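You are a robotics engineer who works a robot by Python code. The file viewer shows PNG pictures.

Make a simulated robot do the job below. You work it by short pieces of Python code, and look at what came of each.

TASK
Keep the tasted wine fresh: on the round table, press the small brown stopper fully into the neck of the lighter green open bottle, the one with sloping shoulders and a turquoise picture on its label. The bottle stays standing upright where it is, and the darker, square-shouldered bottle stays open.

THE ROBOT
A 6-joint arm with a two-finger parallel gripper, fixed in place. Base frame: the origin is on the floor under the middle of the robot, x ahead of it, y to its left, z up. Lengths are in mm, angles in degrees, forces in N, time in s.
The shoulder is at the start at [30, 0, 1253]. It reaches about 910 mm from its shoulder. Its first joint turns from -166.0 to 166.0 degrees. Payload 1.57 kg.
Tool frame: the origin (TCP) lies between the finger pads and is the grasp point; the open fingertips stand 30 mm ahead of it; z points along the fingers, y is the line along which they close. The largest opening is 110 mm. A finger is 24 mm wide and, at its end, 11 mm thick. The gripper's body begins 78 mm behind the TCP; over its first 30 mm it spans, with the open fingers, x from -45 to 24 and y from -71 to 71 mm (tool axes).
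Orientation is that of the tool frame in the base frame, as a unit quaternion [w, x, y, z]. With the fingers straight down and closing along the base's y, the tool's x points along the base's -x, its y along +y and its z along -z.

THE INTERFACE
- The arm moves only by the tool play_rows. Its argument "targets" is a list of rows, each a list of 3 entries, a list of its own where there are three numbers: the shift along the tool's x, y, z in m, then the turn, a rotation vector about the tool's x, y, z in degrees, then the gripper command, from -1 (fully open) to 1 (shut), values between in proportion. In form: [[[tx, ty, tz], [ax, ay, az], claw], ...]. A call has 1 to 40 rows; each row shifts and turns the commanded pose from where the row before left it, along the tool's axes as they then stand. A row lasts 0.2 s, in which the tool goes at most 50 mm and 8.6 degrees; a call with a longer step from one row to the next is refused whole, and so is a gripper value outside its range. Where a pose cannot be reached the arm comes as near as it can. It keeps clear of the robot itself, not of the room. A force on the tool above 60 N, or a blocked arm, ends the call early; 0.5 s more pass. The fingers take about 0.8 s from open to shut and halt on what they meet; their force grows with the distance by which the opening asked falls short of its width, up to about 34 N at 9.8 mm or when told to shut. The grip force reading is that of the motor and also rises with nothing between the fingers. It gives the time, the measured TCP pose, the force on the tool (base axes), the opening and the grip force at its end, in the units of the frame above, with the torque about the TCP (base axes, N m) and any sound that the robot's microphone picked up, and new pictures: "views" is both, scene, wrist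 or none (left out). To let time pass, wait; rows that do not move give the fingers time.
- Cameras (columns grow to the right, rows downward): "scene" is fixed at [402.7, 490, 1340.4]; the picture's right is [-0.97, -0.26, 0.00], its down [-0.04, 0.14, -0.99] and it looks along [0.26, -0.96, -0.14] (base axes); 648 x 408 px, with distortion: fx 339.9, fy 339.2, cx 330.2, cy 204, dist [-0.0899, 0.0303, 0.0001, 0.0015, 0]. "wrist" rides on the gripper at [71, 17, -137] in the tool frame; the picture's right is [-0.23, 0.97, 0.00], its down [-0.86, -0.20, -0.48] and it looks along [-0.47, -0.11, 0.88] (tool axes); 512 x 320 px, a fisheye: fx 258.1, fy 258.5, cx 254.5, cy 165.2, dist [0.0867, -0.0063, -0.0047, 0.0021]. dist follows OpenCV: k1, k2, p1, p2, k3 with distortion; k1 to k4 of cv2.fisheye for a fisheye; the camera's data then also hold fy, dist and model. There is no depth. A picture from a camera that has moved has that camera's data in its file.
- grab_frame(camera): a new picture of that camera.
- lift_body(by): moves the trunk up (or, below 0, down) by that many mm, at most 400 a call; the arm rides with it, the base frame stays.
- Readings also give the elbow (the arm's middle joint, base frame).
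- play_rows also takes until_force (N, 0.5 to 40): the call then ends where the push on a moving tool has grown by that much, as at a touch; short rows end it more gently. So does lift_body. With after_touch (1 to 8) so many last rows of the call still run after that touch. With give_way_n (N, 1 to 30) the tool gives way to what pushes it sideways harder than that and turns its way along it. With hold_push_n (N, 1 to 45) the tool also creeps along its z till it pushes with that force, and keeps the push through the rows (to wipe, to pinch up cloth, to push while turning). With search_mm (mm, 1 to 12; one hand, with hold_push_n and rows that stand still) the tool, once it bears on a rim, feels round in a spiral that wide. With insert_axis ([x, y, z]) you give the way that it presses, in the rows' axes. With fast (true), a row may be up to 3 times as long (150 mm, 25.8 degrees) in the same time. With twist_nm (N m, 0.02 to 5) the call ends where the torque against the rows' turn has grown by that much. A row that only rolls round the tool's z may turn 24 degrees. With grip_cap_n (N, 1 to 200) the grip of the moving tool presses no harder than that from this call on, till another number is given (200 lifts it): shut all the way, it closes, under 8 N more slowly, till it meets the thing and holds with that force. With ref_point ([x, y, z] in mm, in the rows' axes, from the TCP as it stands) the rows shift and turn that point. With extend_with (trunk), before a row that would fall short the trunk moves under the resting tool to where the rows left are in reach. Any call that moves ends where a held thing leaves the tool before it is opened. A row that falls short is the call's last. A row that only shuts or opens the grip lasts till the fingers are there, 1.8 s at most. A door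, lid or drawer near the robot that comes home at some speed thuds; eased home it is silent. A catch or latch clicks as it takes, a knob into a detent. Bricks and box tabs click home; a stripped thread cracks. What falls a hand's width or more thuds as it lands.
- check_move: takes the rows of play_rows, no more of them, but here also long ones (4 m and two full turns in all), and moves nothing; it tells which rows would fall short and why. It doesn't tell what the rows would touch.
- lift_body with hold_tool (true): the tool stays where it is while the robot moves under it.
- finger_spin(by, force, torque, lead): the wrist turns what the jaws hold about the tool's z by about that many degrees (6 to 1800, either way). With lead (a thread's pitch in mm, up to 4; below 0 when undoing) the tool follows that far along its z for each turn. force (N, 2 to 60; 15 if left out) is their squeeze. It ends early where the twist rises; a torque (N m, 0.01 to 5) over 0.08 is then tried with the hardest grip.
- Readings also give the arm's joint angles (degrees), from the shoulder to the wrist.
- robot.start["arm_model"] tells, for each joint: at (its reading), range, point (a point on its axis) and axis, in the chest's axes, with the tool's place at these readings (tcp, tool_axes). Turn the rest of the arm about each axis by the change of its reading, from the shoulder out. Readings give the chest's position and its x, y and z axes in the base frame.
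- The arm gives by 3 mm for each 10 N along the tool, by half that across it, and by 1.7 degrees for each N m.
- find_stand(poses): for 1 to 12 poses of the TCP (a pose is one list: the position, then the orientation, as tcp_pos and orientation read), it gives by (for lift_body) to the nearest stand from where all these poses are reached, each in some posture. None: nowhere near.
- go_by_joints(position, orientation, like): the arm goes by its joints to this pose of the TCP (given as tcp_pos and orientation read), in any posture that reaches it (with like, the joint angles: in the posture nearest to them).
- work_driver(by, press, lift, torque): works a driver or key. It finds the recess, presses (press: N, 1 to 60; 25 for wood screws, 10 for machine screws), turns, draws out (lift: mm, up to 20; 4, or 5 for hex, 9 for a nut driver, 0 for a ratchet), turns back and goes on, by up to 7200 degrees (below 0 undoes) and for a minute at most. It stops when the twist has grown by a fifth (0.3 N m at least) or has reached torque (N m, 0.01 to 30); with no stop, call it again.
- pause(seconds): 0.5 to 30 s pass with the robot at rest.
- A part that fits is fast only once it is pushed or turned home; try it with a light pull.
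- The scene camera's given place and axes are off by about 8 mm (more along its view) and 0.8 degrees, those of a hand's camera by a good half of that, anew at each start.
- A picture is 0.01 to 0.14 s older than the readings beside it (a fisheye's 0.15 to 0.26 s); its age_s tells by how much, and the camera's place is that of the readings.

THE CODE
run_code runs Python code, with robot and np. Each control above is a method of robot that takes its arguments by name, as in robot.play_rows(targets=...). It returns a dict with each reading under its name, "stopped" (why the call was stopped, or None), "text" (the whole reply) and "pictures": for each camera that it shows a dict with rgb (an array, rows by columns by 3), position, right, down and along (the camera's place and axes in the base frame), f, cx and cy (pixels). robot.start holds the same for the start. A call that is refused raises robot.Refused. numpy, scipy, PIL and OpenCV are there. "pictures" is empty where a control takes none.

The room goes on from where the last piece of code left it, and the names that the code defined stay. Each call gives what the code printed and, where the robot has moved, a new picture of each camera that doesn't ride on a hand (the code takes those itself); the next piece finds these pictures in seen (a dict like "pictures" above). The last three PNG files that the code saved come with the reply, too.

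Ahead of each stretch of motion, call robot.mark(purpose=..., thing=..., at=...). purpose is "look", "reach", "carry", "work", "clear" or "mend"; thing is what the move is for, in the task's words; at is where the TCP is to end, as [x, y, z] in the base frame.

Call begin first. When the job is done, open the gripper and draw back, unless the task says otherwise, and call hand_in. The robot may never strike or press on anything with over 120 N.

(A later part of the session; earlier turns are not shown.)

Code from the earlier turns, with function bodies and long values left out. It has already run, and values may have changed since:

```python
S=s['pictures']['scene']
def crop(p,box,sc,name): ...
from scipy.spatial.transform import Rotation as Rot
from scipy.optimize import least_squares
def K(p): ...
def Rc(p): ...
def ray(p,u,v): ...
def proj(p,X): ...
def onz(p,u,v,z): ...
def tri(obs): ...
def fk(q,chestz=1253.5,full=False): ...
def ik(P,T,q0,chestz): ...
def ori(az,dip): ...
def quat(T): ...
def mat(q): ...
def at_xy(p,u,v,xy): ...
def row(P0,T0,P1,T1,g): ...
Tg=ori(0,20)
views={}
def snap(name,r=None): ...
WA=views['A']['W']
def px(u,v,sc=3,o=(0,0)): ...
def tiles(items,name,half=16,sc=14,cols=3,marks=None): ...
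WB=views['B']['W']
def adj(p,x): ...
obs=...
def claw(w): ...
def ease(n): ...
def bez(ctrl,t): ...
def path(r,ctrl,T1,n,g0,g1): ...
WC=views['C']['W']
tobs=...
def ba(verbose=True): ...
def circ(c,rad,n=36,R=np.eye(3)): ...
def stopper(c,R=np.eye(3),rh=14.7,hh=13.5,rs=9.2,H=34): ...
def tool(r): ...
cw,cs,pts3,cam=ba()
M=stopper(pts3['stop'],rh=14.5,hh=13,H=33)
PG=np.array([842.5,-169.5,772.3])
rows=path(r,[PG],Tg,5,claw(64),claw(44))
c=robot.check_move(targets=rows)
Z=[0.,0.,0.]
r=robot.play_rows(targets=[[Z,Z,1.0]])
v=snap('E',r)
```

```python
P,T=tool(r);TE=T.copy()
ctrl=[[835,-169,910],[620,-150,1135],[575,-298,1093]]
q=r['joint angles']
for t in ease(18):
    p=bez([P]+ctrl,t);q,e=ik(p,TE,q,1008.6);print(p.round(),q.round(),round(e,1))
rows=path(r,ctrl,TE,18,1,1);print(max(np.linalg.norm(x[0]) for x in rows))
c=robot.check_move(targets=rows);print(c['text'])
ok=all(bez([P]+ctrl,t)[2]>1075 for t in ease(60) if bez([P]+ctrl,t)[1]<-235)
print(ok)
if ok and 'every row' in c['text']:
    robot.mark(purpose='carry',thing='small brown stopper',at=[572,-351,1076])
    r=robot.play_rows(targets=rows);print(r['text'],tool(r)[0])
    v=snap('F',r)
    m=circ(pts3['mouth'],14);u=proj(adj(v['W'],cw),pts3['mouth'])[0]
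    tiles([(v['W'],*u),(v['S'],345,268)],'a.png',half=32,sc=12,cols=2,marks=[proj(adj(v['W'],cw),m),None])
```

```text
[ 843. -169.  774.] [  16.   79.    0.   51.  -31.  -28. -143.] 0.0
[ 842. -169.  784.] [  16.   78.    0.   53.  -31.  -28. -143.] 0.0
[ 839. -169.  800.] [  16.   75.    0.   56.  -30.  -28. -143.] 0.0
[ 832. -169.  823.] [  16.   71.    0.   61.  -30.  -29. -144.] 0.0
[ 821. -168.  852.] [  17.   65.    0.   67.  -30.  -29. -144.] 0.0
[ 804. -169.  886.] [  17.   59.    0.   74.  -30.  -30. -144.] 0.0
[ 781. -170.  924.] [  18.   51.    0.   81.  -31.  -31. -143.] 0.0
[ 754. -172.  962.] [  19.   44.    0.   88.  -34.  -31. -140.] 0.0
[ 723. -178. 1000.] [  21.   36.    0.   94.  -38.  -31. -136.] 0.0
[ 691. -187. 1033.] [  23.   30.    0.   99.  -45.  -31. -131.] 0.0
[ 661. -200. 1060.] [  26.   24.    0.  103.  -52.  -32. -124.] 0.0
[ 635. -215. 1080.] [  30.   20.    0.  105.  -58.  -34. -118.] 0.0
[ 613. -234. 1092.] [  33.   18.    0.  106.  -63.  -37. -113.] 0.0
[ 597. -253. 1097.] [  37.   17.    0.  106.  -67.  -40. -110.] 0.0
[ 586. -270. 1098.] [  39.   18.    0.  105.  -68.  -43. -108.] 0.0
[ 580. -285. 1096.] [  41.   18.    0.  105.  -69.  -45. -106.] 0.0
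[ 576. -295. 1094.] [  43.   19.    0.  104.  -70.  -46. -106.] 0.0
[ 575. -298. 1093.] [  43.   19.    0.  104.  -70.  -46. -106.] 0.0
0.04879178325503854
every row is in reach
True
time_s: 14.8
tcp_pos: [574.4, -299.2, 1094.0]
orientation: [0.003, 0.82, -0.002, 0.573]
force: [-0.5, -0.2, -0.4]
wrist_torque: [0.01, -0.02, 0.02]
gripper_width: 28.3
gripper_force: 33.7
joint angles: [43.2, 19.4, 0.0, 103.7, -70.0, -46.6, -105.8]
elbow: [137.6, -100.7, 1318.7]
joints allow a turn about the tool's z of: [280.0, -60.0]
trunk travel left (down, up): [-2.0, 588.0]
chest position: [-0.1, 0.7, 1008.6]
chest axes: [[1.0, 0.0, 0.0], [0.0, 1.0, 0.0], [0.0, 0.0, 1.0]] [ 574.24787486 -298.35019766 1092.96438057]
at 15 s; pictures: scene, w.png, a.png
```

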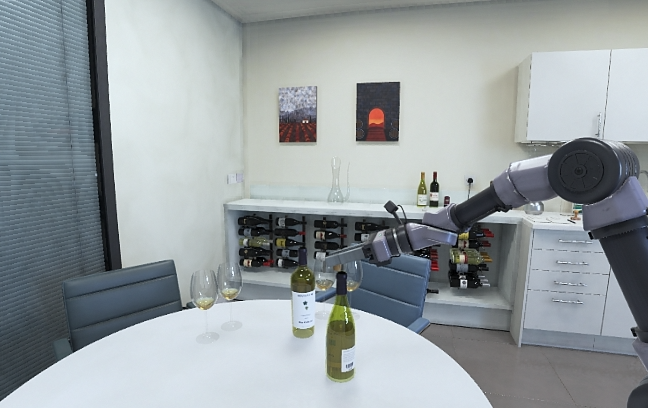

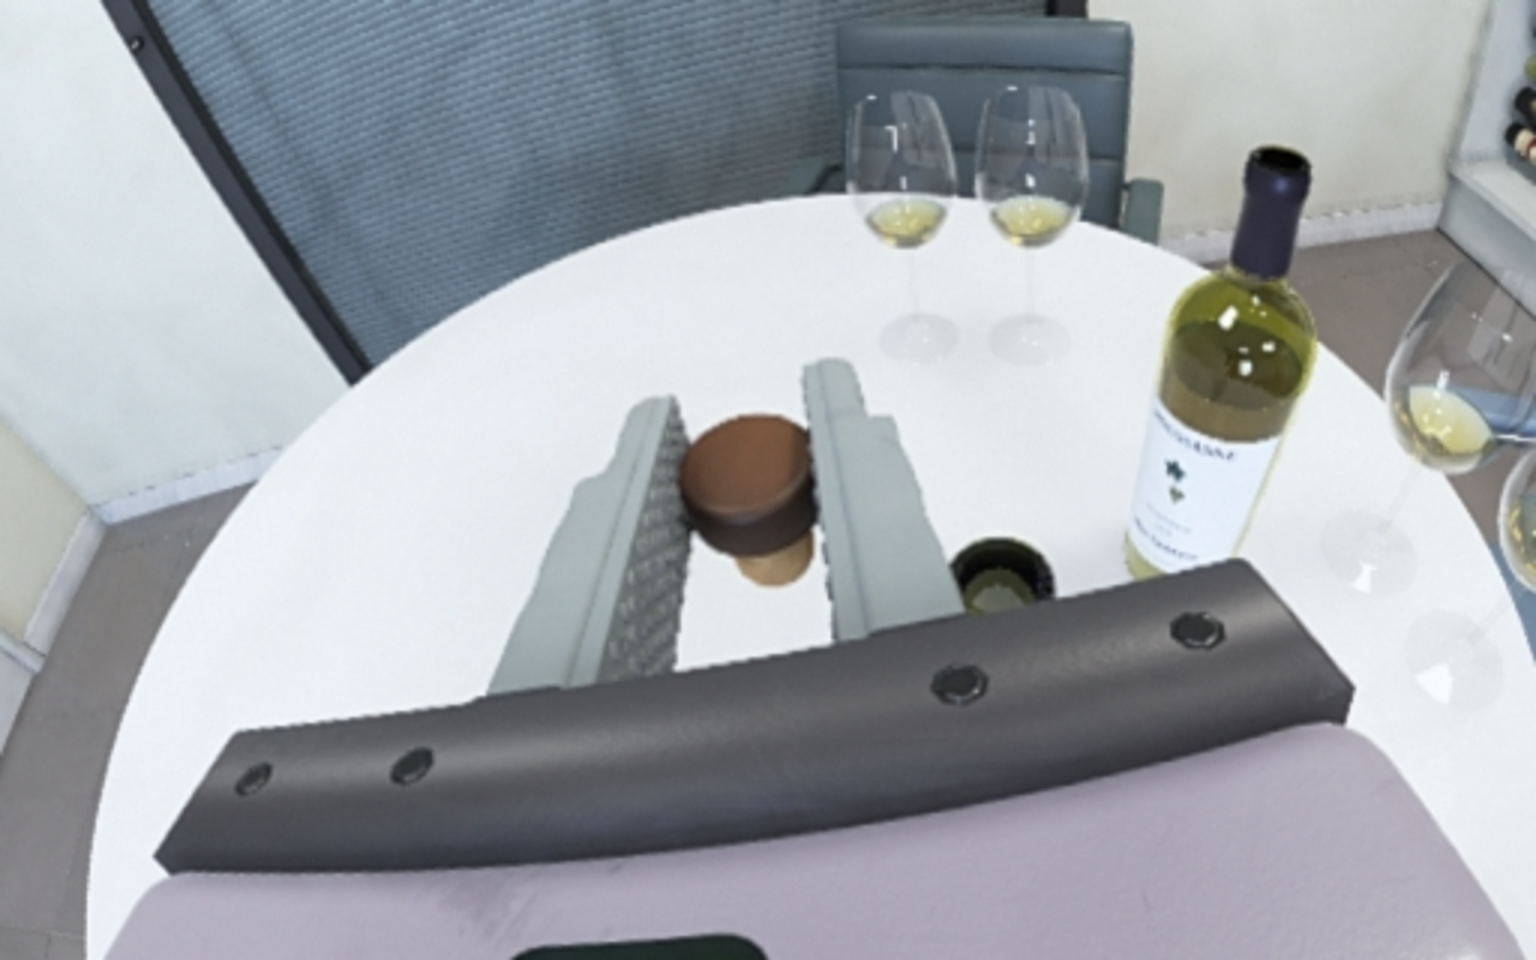

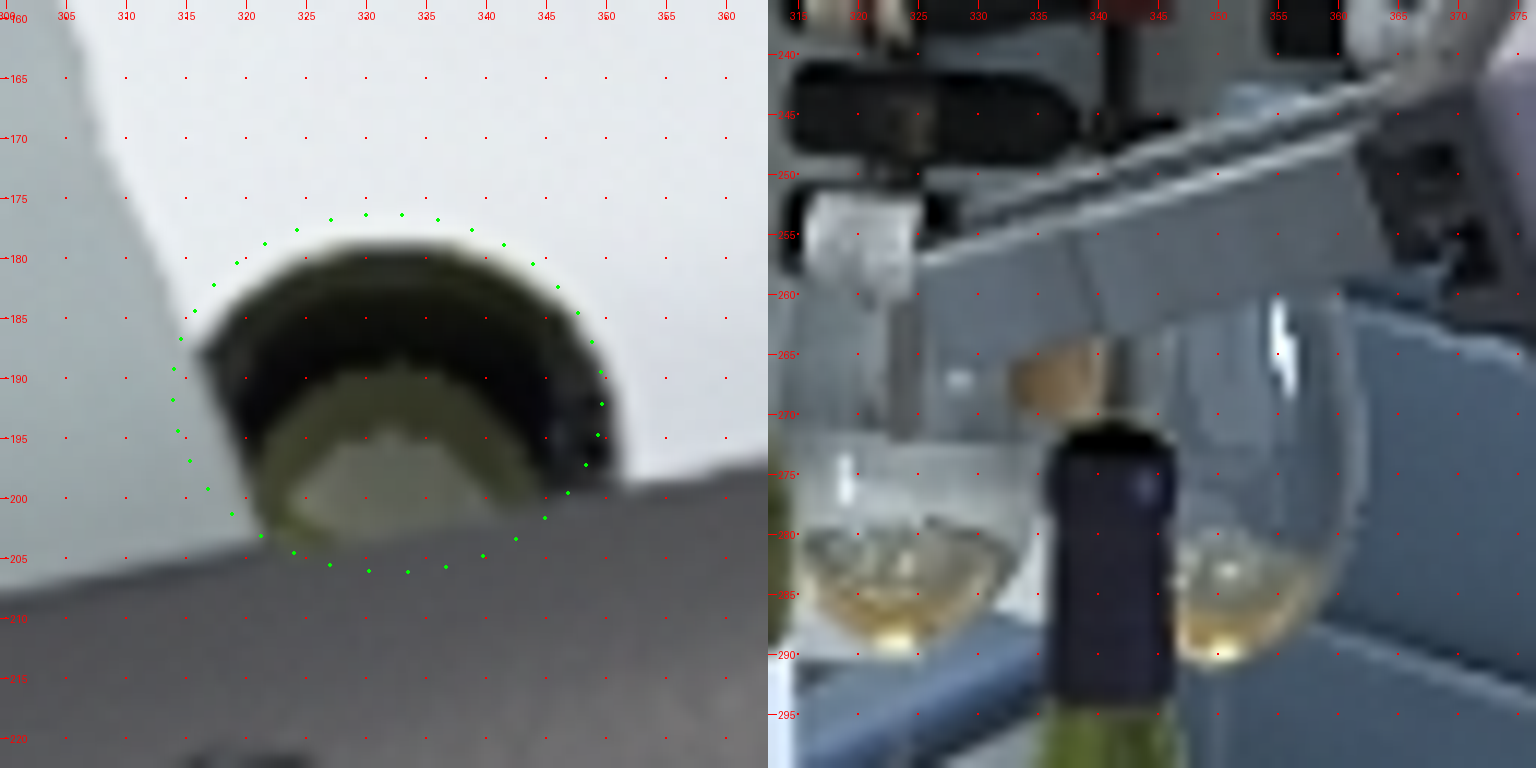

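```python
WF=views['F']['W'];SF=views['F']['S']
oF=[(316,187.5),(320,183),(325,180),(330,178.6),(335,178.6),(340,179.8),(345,182.7),(349.3,188),(351,193)]
oA=[(471,245),(475,242),(481,240.2),(486,241.5),(490,244.3),(493.5,249),(495.4,256),(494,262),(469.5,251),(470.8,258),(475,264),(481,267.3)]
def fitc(p,o,z,rad=None):
    Q=np.array([onz(p,u,v,z) for u,v in o])[:,:2]
    f=least_squares(lambda c:np.r_[np.linalg.norm(Q-c[:2],axis=1)-c[2],0 if rad is None else 10*(c[2]-rad)],[581,-351,14])
    return f.x,proj(p,[f.x[0],f.x[1],z])[0],f.fun.std()
print(fitc(adj(WA,cw),oA,1033));print(fitc(adj(WF,cw),oF,1033));fF=fitc(adj(WF,cw),oF,1033,14);print(fF)
tiles([(WF,425,55),(S,302,250),(WF,305,112),(WF,343,112),(WF,301,76),(WF,343,76)],'a.png',half=19,sc=13)
tiles([(S,207,337),(S,231,325),(S,204,304),(S,229,294),(WA,362,100),(WA,401,100)],'b.png',half=19,sc=13)
```

```text
(array([ 581.66236943, -351.68250711,   14.38819349]), array([482.64378416, 253.82234911]), np.float64(0.22545156387224635))
(array([ 579.34313237, -351.48198422,   14.12543206]), array([332.78002013, 193.07799071]), np.float64(0.09440183240543758))
(array([ 579.48184076, -351.54914315,   14.00193053]), array([332.8149889 , 192.91621721]), np.float64(0.10422175899034185))
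at 15 s; pictures: a.png, b.png
```

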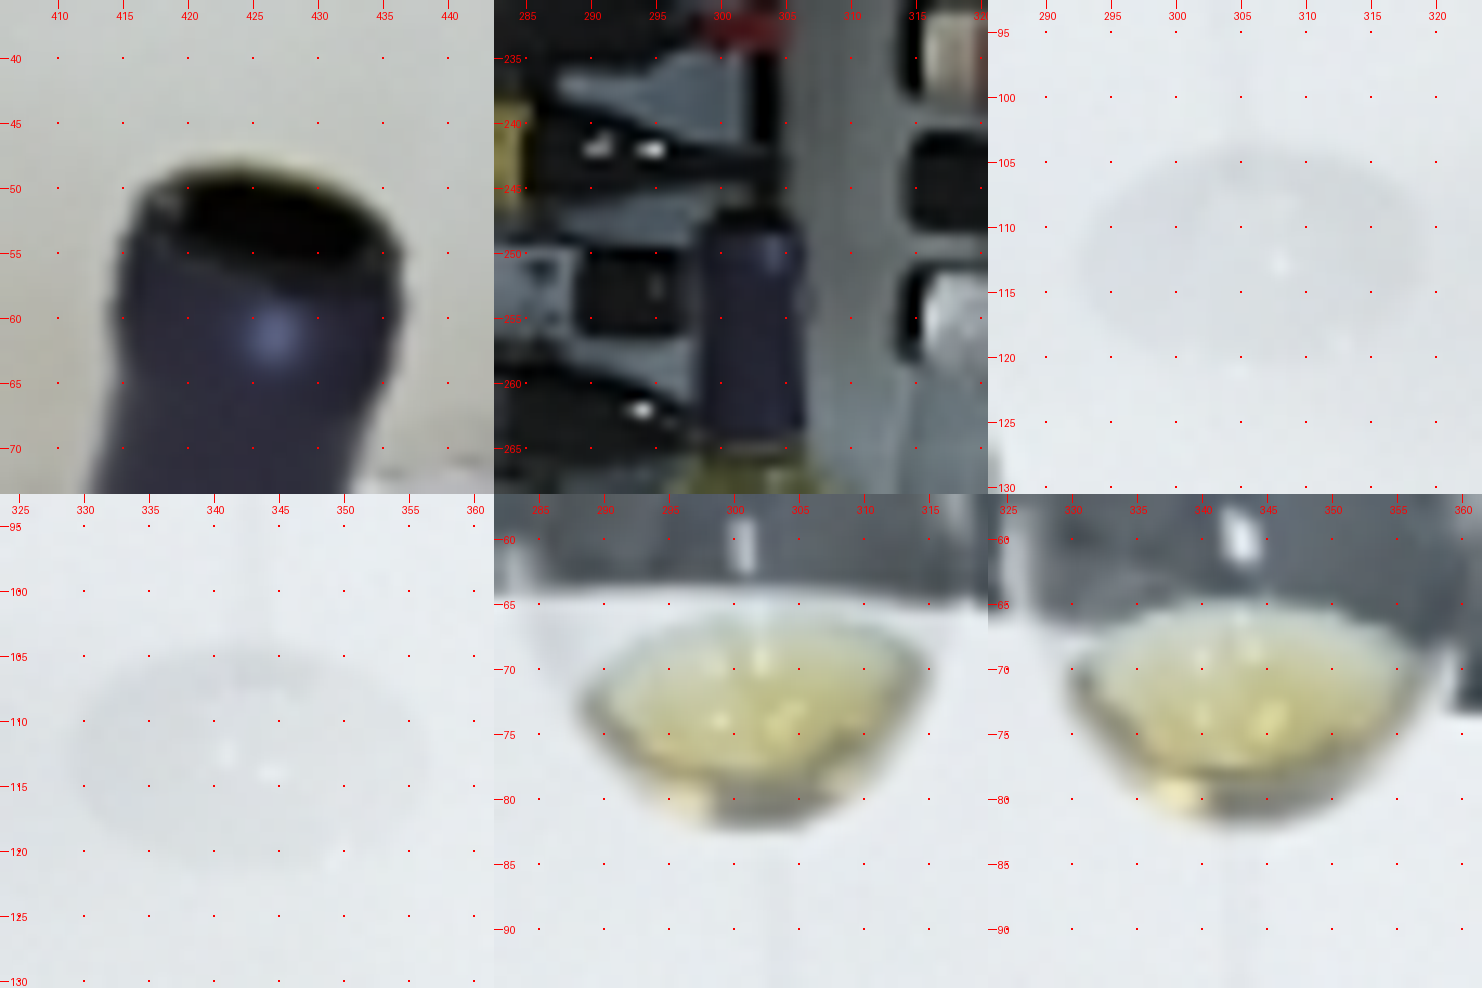

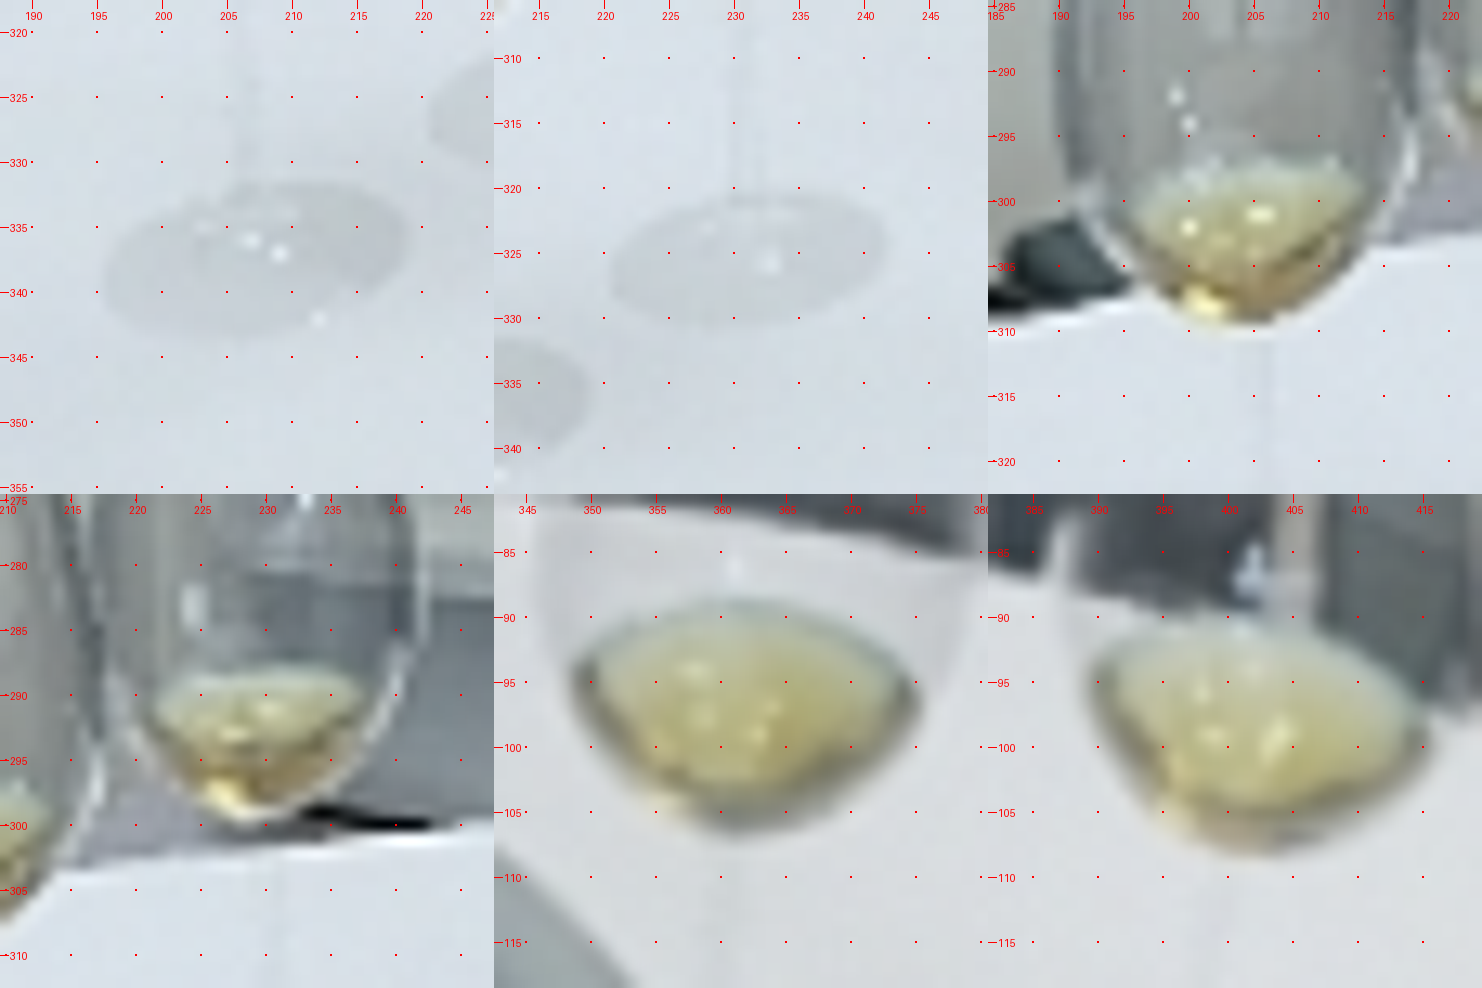

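```python
obs['mouth']=[('0','S',341.2,272.6,.4),('A','W',482.6,253.8,.4),('F','W',332.8,193,.4)]
obs['g1'][0]=('0','S',207.2,337.5,.4);obs['g2'][0]=('0','S',231,325.3,.4)
obs['g1']+=[('F','W',305.8,112.3,.5),('D','W',*px(1267,94),.9)];obs['g2']+=[('F','W',342.7,112.7,.5)]
obs['gb1']+=[('F','W',302.7,82.5,1.5)];obs['gb2']+=[('F','W',343,82.3,1.5)]
obs['dark']=[('0','S',302,247.7,.6),('F','W',426.1,53.2,.5)]
uD=proj(adj(views['D']['W'],cw),[852,-169.4,770.2])[0]+[-.8,.9]
obs['stop'].append(('D','W',*uD,.5))
tobs+=[('E','W',(12,-14.15,30),223.8,130.8,.8),('E','W',(12,14.15,30),*px(803,366),.8),('F','S',(12,-23,30),324.2,258,.8)]
cw,cs,pts3,cam=ba()
PE,TE=tool(views['E']['r']);PF,TF=tool(views['F']['r'])
# stopper in the wrist camera's frame
cD=cam('D','W');top=pts3['stop']+[0,-.5,0]
Mloc=(stopper(top,rh=14.6,hh=13.3,rs=9.2,H=33)-cD['position'])@Rc(cD)
def held(p): return Mloc@Rc(p).T+p['position']
H=held(cam('F','W'));print('shank bottom',H[72:].mean(0),'top',H[:36].mean(0),'tcp',PF, 'rel at grasp',top-PE)
m=circ(pts3['mouth'],14.1)
tiles([(WF,252,167),(WF,333,190),(SF,340,268)],'a.png',half=32,sc=8,marks=[proj(cam('F','W'),H),proj(cam('F','W'),m),None])
tiles([(SF,339,270)],'b.png',half=14,sc=30,cols=1,marks=[proj(cam('F','S'),np.r_[H[72:],m])])
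```

```text
[ 1.71  0.66  3.72 -0.14  0.31  0.11  3.21  5.45  9.7   0.32  0.89 -0.3 ] [0.49 0.5  1.14 0.12 0.14 0.15 2.39 2.26 1.68 0.16 0.16 0.1 ] [-0.56  1.01  0.04]
[[-0.4, -0.1], [1.1, 0.4], [-0.7, -0.7], [-0.3, 0.5], [0.4, -0.1], [0.3, 0.5], [0.0, 0.3], [0.0, -0.4], [0.2, -0.4], [0.3, 0.4], [0.5, 0.2], [-0.2, -0.2], [-0.9, -0.1], [0.0, -0.1], [-0.4, 0.1], [0.6, 1.0], [0.1, 0.2], [-0.1, -0.6], [0.2, 0.4], [-0.2, 0.1], [0.5, -0.2], [-0.3, -0.5], [0.2, -0.2], [-0.7, 0.7], [1.0, 0.0], [-0.4, -0.5], [-0.1, -0.3], [-0.0, 0.1], [-0.5, 0.6], [-0.2, -0.0], [-0.4, 0.6], [0.2, 0.8], [-0.2, -0.0], [0.6, 0.3], [-0.6, -0.0], [0.6, 0.3], [-0.5, -0.3], [0.2, -0.1], [0.6, -1.1], [0.5, -0.9], [-0.2, -1.6], [0.1, 1.2], [0.1, 0.8], [-0.2, 0.1]]
stop [ 850.9 -169.2  770.8] [1.4 0.5 1.2]
mouth [ 580.6 -351.5 1032.8] [1.  0.8 1.1]
g1 [1047.3 -417.7  737.6] [2.8 2.1 1.9]
g2 [1015.6 -516.7  736.6] [2.9 2.5 2.2]
gb1 [1050.4 -417.2  837.4] [4.7 3.4 3.2]
gb2 [1014.5 -513.8  838.4] [5.  4.4 3.5]
dark [ 753.8 -541.1 1038.1] [3. 3. 2.]
shank bottom [ 582.25377417 -297.78371755 1060.13378069] top [ 582.18169124 -297.85681568 1092.43353906] tcp [ 574.24787486 -298.35019766 1092.96438057] rel at grasp [ 7.68172601 -0.35057725 -0.3110295 ]
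at 15 s; pictures: a.png, b.png
```

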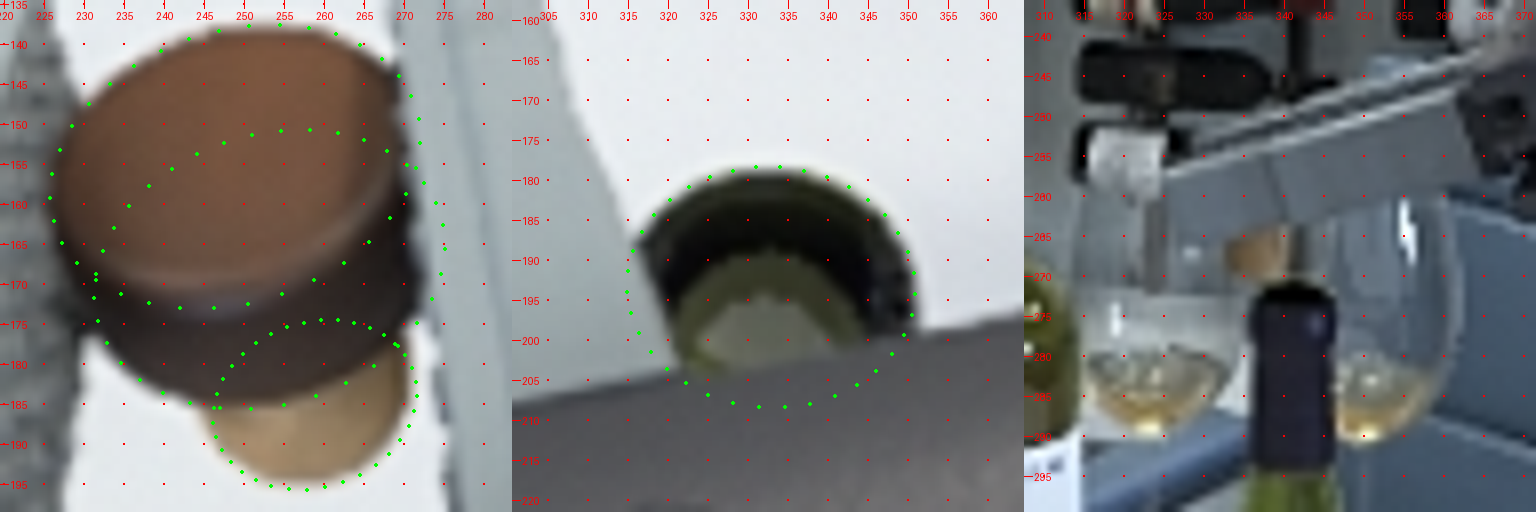

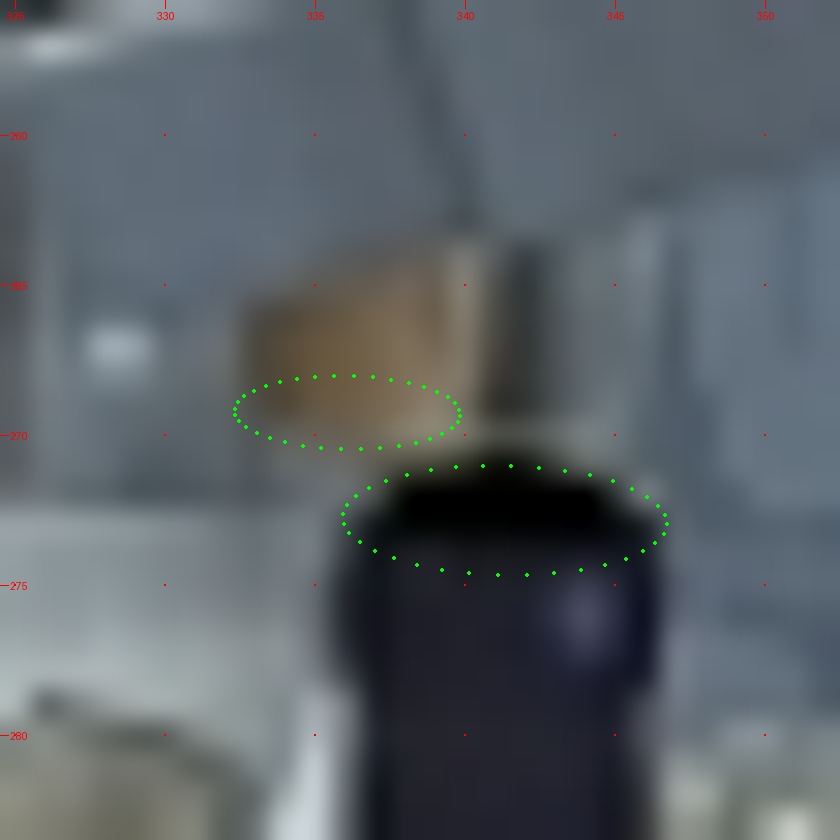

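```python
P,T=tool(r);d=np.array([-1.5,-53.7,-20.])
rows=path(r,[P+[d[0],d[1],-2],P+d],TE,6,1,1)
robot.mark(purpose='carry',thing='small brown stopper',at=list(map(float,(P+d).round(1))))
r=robot.play_rows(targets=rows);print(r['text'],tool(r)[0])
v=snap('G',r);WG=adj(v['W'],cw);H=held(WG);print(H[72:].mean(0),pts3['mouth'])
tiles([(v['W'],258,185),(v['W'],258,185)],'a.png',half=32,sc=12,cols=2,marks=[None,proj(WG,np.r_[H[72:],m])])
tiles([(v['S'],341,270),(v['S'],341,270)],'b.png',half=14,sc=26,cols=2,marks=[None,proj(adj(v['S'],cs),np.r_[H[72:],m])])
```

```text
time_s: 16.3
tcp_pos: [573.0, -352.3, 1074.9]
orientation: [0.004, 0.82, -0.003, 0.573]
force: [0.7, -0.2, 0.1]
wrist_torque: [0.0, 0.0, 0.01]
gripper_width: 28.3
gripper_force: 34.0
joint angles: [48.1, 26.4, 0.0, 96.5, -71.9, -51.3, -103.6]
elbow: [154.5, -137.4, 1301.1]
joints allow a turn about the tool's z of: [270.0, -70.0]
trunk travel left (down, up): [-2.0, 588.0]
chest position: [-0.1, 0.7, 1008.6]
chest axes: [[1.0, 0.0, 0.0], [0.0, 1.0, 0.0], [0.0, 0.0, 1.0]] [ 572.72300574 -352.61251625 1073.69244713]
[ 580.43578786 -351.45130928 1039.96603536] [ 580.567268   -351.5353846  1032.77133795]
at 16 s; pictures: scene, w.png, a.png, b.png
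```

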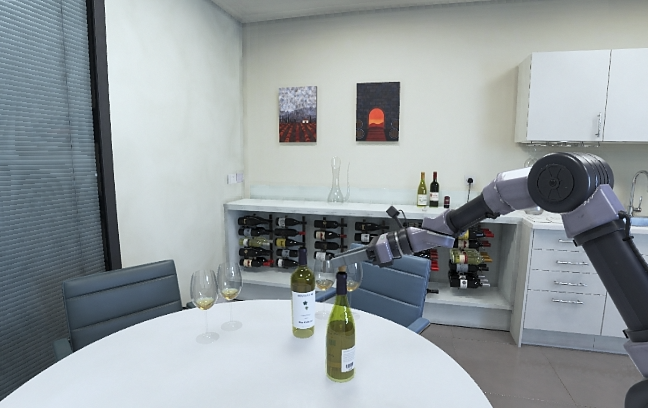

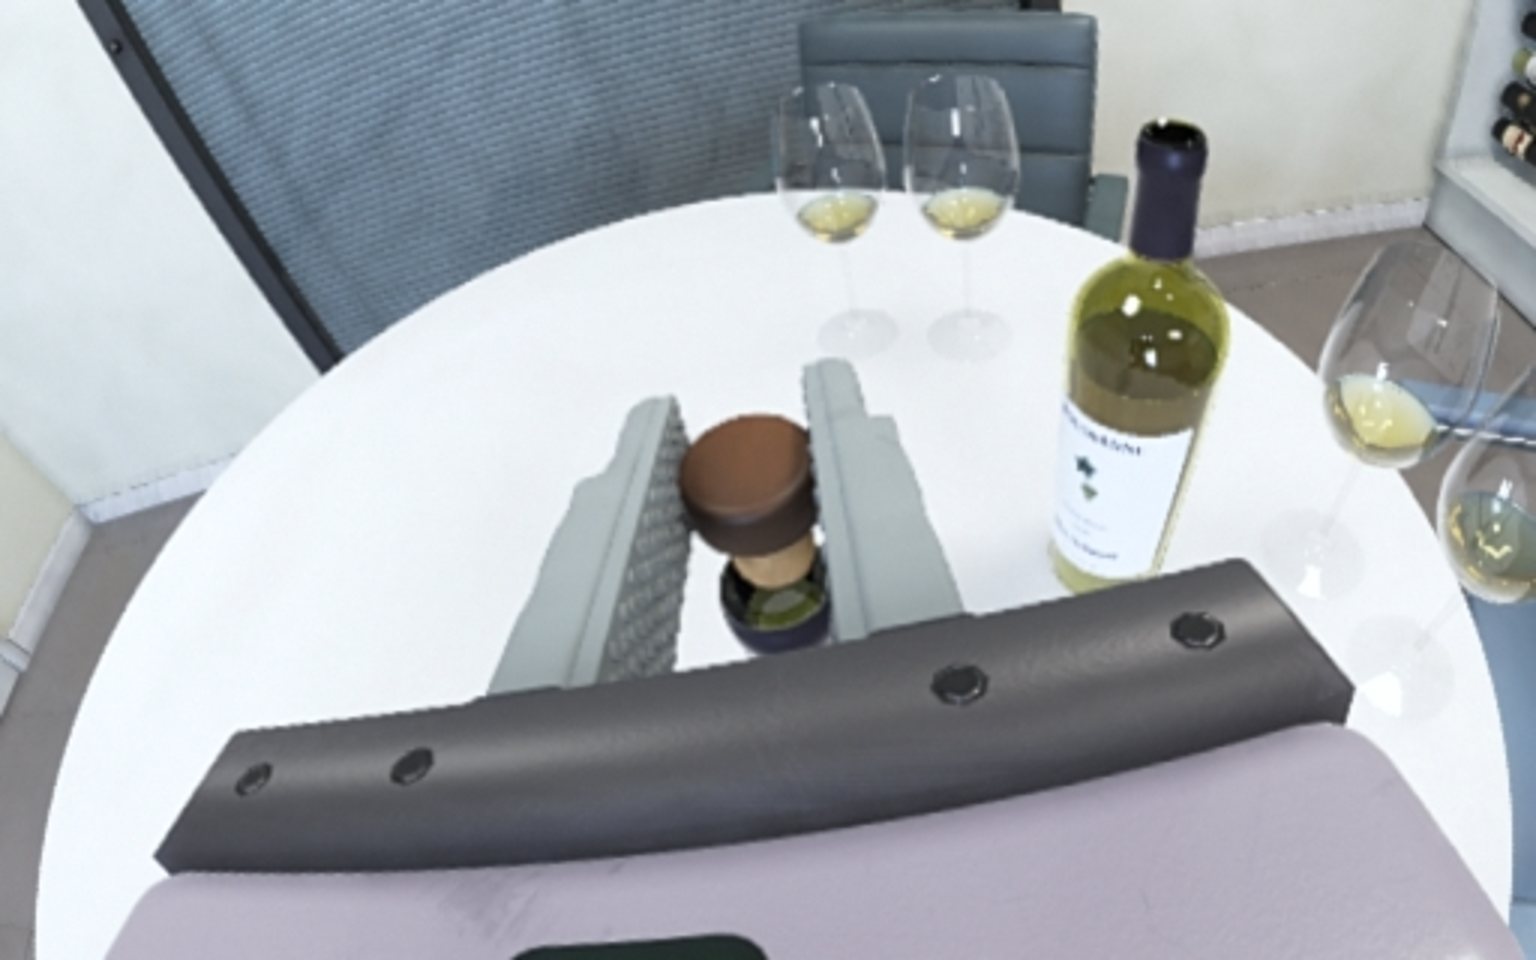

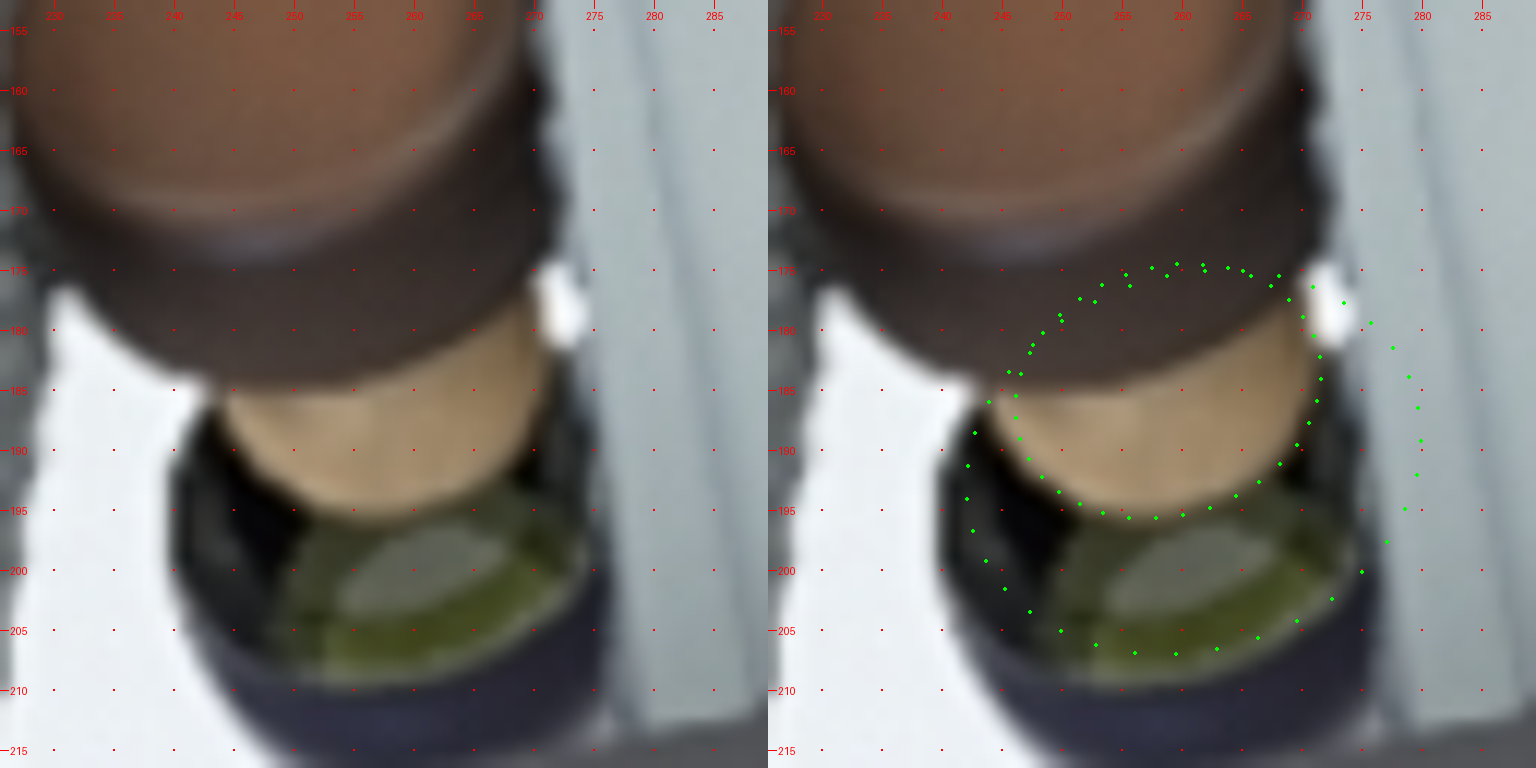

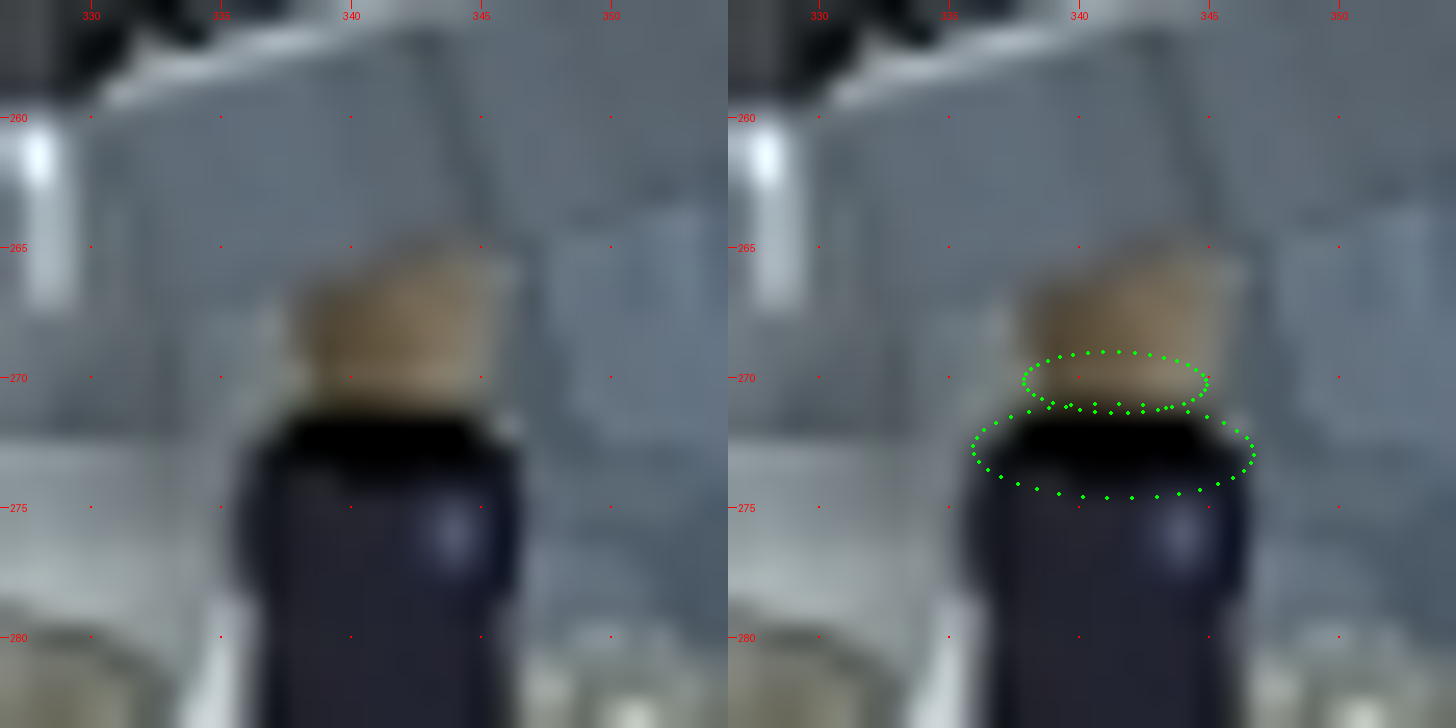

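```python
oG=[(243,185.5),(240.5,189.5),(239.5,194),(239.7,199),(245,206),(250,208.8),(256,209.8),(262,209),(268,206.8),(273,203),(271.8,181.3)]
for z in (1033,1032,1031,1030,1029): print(z,fitc(WG,oG,z))
oS=[(246,189),(249,192.8),(253,195),(257,195.6),(262,194.6),(266,192.3),(269.3,188.5),(270.7,184)]
print(fitc(WG,oS,1040.5))
SG=views['G']['S'];a=SG['rgb'].astype(float)
for vv in (266,267,268,269,270):
    c=(a[vv,333:351,0]-a[vv,333:351,2]);c=np.clip(c-np.median(np.r_[c[:2],c[-2:]]),0,None);print(vv,(c*np.arange(333,351)).sum()/c.sum())
for vv in (273,274,275,276,277,280,283): print(vv,a[vv,333:350].mean(1).round())
```

```text
1033 (array([ 578.55746483, -349.43269641,   14.11549621]), array([258.17489708, 192.96642598]), np.float64(0.2198281609373423))
1032 (array([ 579.27244658, -349.30557858,   14.20831974]), array([258.1748968 , 192.96642613]), np.float64(0.22127375279663586))
1031 (array([ 579.98742836, -349.17846084,   14.30114331]), array([258.17489663, 192.96642622]), np.float64(0.22271934465601217))
1030 (array([ 580.70241015, -349.05134315,   14.3939669 ]), array([258.17489654, 192.96642629]), np.float64(0.22416493651543706))
1029 (array([ 581.41739194, -348.92422548,   14.48679049]), array([258.17489648, 192.96642635]), np.float64(0.22561052837488535))
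(array([ 580.09180784, -351.10313177,    8.97514304]), array([258.17582512, 184.8490843 ]), np.float64(0.07913226260731798))
266 342.02718446601943
267 341.54907161803715
268 341.25526932084307
269 341.07602339181284
270 340.98582474226805
273 [109. 116. 117.  75.  24.   7.   4.   0.   0.   0.   2.   1.  13.  39.  94.  93.  91.]
274 [112. 120. 118.  64.  23.  31.  34.  16.  14.  15.  24.  26.  24.  32. 100. 105. 101.]
275 [118. 121. 107.  46.  26.  35.  40.  38.  39.  38.  53.  69.  49.  27.  89. 106. 103.]
276 [127. 130. 105.  44.  26.  34.  38.  41.  41.  42.  63.  94.  56.  25.  95. 105.  95.]
277 [142. 142. 113.  51.  26.  35.  38.  39.  38.  41.  53.  73.  47.  27. 116. 117. 111.]
280 [147. 139. 176. 122.  43.  39.  40.  39.  40.  40.  40.  39.  38.  79. 114. 113. 136.]
283 [112. 196. 203. 103.  25.  35.  38.  39.  39.  40.  40.  39.  28.  56. 136. 135. 106.]
at 16 s; pictures: none, as the robot has not moved
```

```python
def shifts(r,ds,g):
    P,T=tool(r);gs=g if isinstance(g,(list,tuple)) else [g]*len(ds)
    return [[list(map(float,T.T@np.array(d,float)/1000)),Z,float(gg)] for d,gg in zip(ds,gs)]
P,T=tool(r)
robot.mark(purpose='work',thing='small brown stopper into the neck of the lighter green bottle',at=[572.4,-350.6,1045])
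rows=shifts(r,[[-.3,2.0,-2]]+[[0,0,-2.5]]*11,1)
r=robot.play_rows(targets=rows,until_force=6);print(r['text'],tool(r)[0])
v=snap('H',r);Wx=adj(v['W'],cw);H=held(Wx);print(H[72:].mean(0))
tiles([(v['W'],255,175),(v['W'],255,175)],'a.png',half=42,sc=9,cols=2,marks=[None,proj(Wx,H)])
tiles([(v['S'],341,275),(S,341,275)],'b.png',half=20,sc=18,cols=2)
```

```text
time_s: 19.4
tcp_pos: [573.8, -350.5, 1049.4]
orientation: [0.003, 0.82, -0.002, 0.572]
force: [0.6, -0.1, -3.4]
wrist_torque: [-0.02, 0.01, 0.0]
gripper_width: 28.3
gripper_force: 33.4
joint angles: [47.9, 28.2, 0.0, 98.6, -67.7, -51.7, -109.1]
elbow: [159.7, -145.2, 1292.9]
joints allow a turn about the tool's z of: [280.0, -60.0]
trunk travel left (down, up): [-2.0, 588.0]
chest position: [0.1, 0.6, 1008.5]
chest axes: [[1.0, 0.0, -0.0002], [0.0, 1.0, 0.0001], [0.0002, -0.0001, 1.0]]
heard: snap
stopped in row 12: the force on the tool changed by as much as was asked; the commanded pose now lies on the row's line, as far along as the tool got [ 573.12998017 -350.36823978 1048.52612015]
[ 580.15817878 -349.45684538 1013.11182584]
at 19 s; pictures: scene, w.png, a.png, b.png
```

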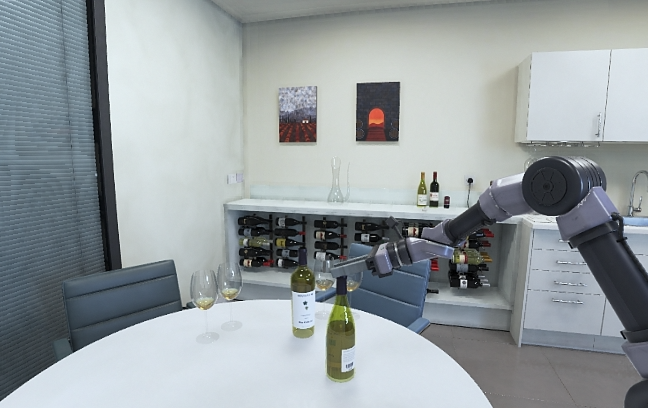

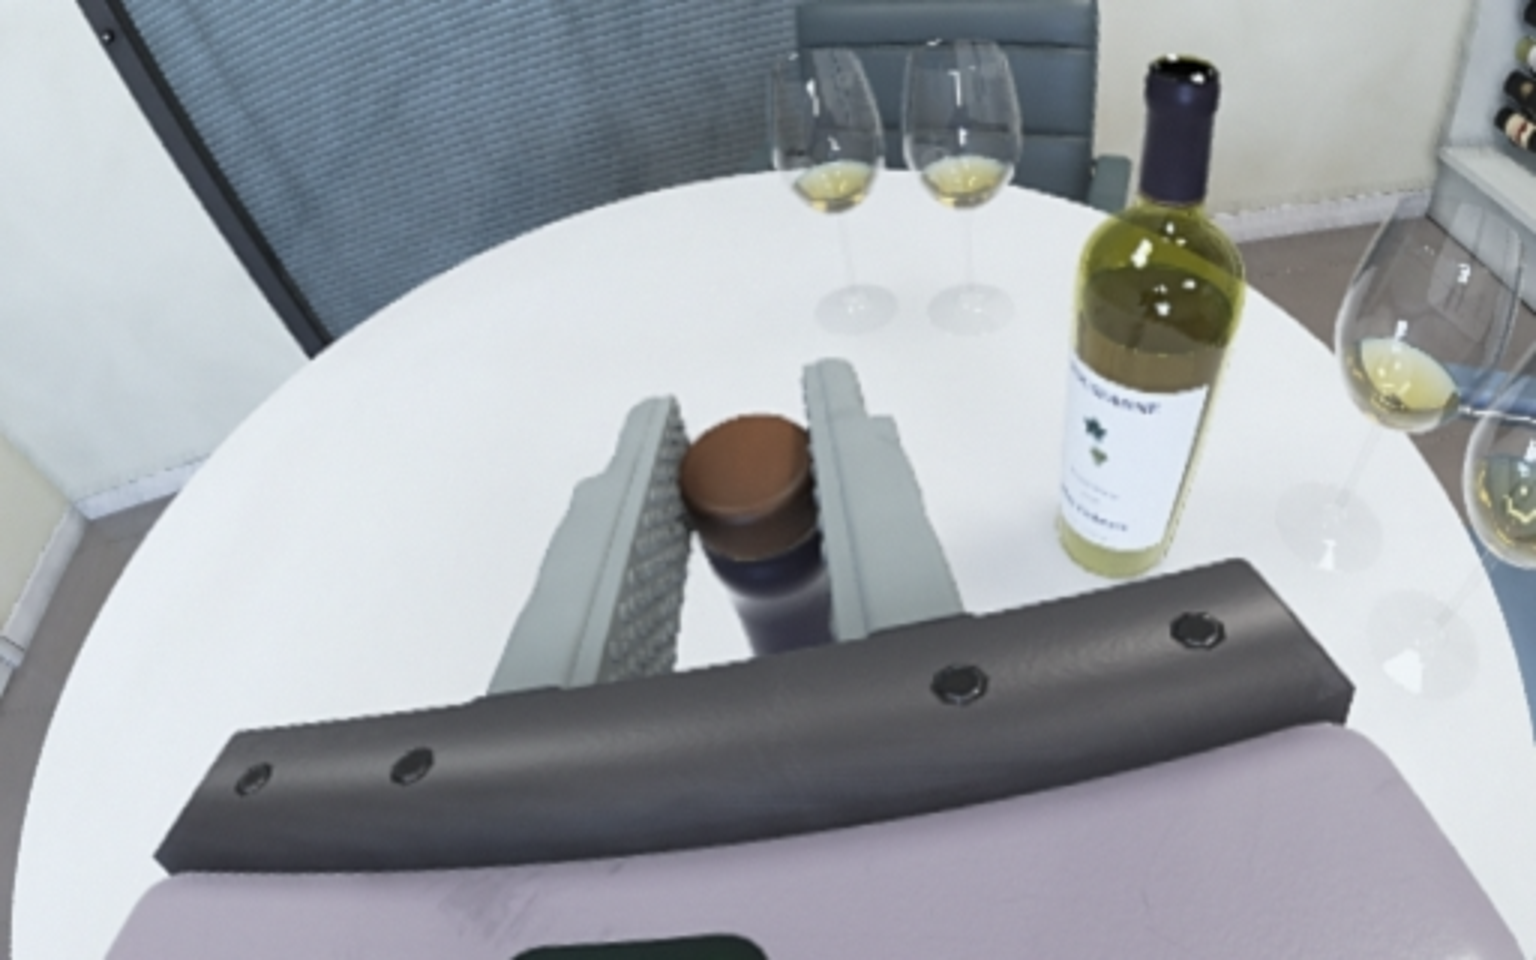

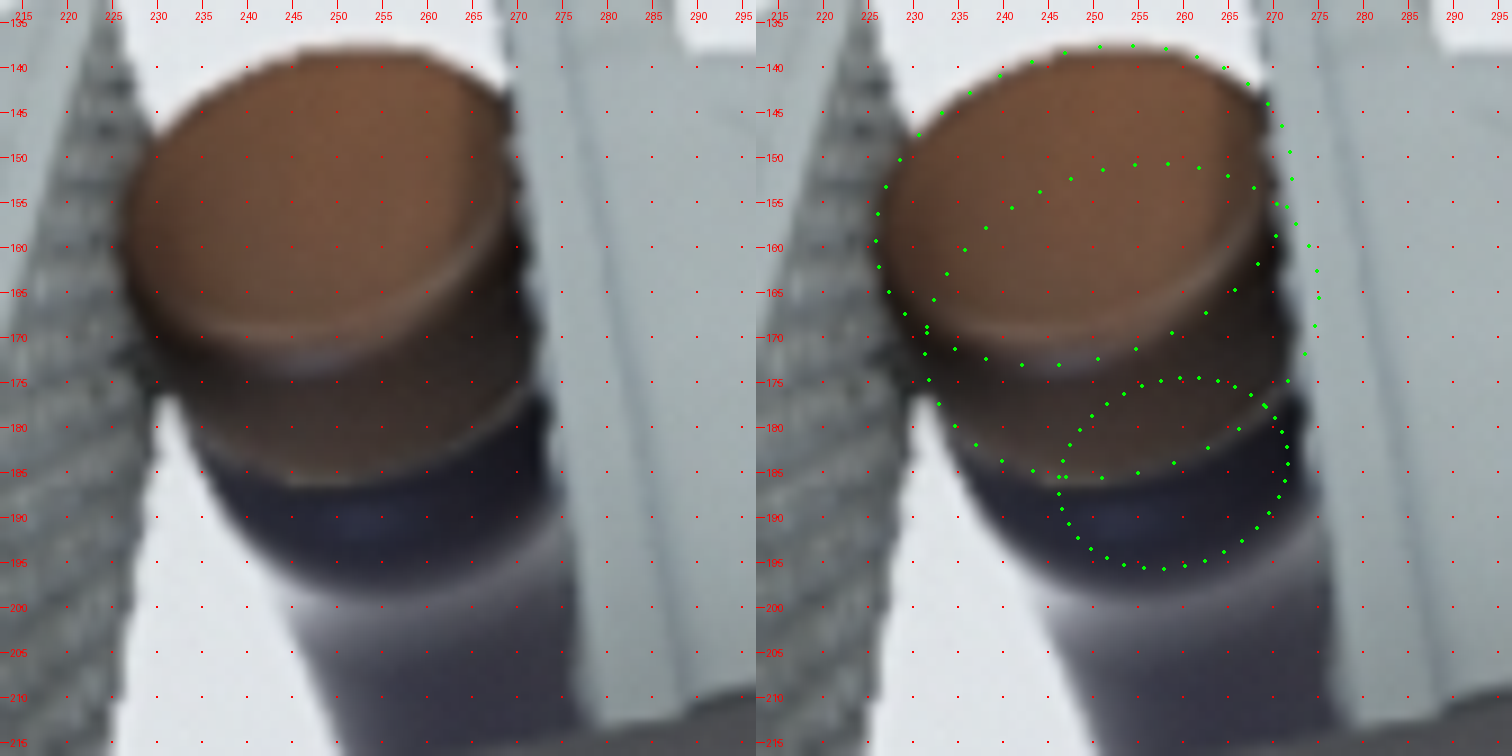

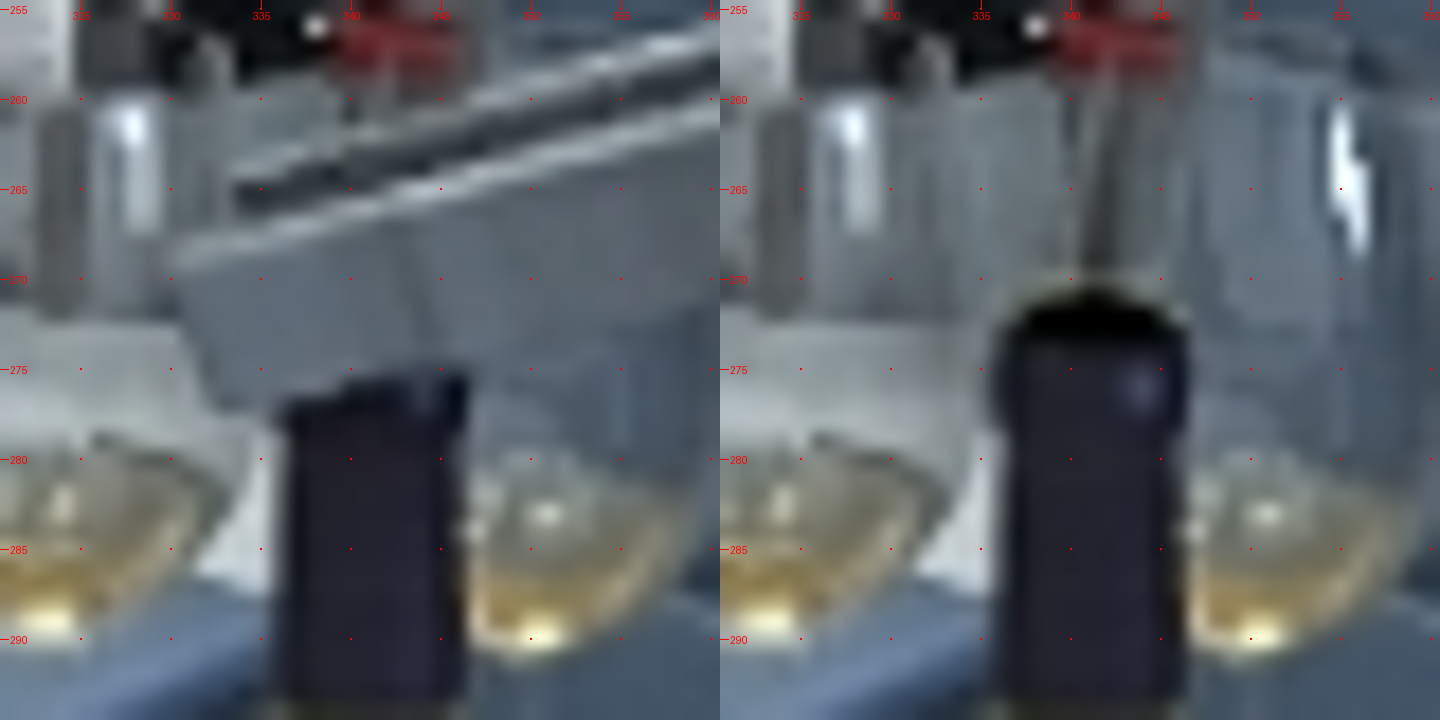

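```python
r=robot.play_rows(targets=shifts(r,[[0,0,-1]]*5,1),until_force=18);print(r['text'],tool(r)[0])
v=snap('I',r);Wx=adj(v['W'],cw);H=held(Wx);print(H[72:].mean(0))
tiles([(views['H']['W'],255,175),(v['W'],255,175)],'a.png',half=42,sc=9,cols=2)
```

```text
time_s: 20.6
tcp_pos: [573.7, -350.5, 1049.3]
orientation: [0.003, 0.819, -0.002, 0.574]
force: [2.0, -0.9, 8.3]
wrist_torque: [0.01, 0.01, -0.03]
gripper_width: 28.3
gripper_force: 33.8
joint angles: [47.9, 28.4, 0.0, 98.6, -67.2, -51.8, -109.6]
elbow: [161.2, -147.5, 1292.1]
joints allow a turn about the tool's z of: [280.0, -60.0]
trunk travel left (down, up): [-2.0, 588.0]
chest position: [-0.5, 1.0, 1008.7]
chest axes: [[1.0, 0.0, 0.0004], [0.0, 1.0, -0.0003], [-0.0004, 0.0003, 1.0]] [ 573.6892963  -350.93418955 1047.83077541]
[ 580.48606276 -349.6525069  1013.61982993]
at 21 s; pictures: scene, w.png, a.png
```

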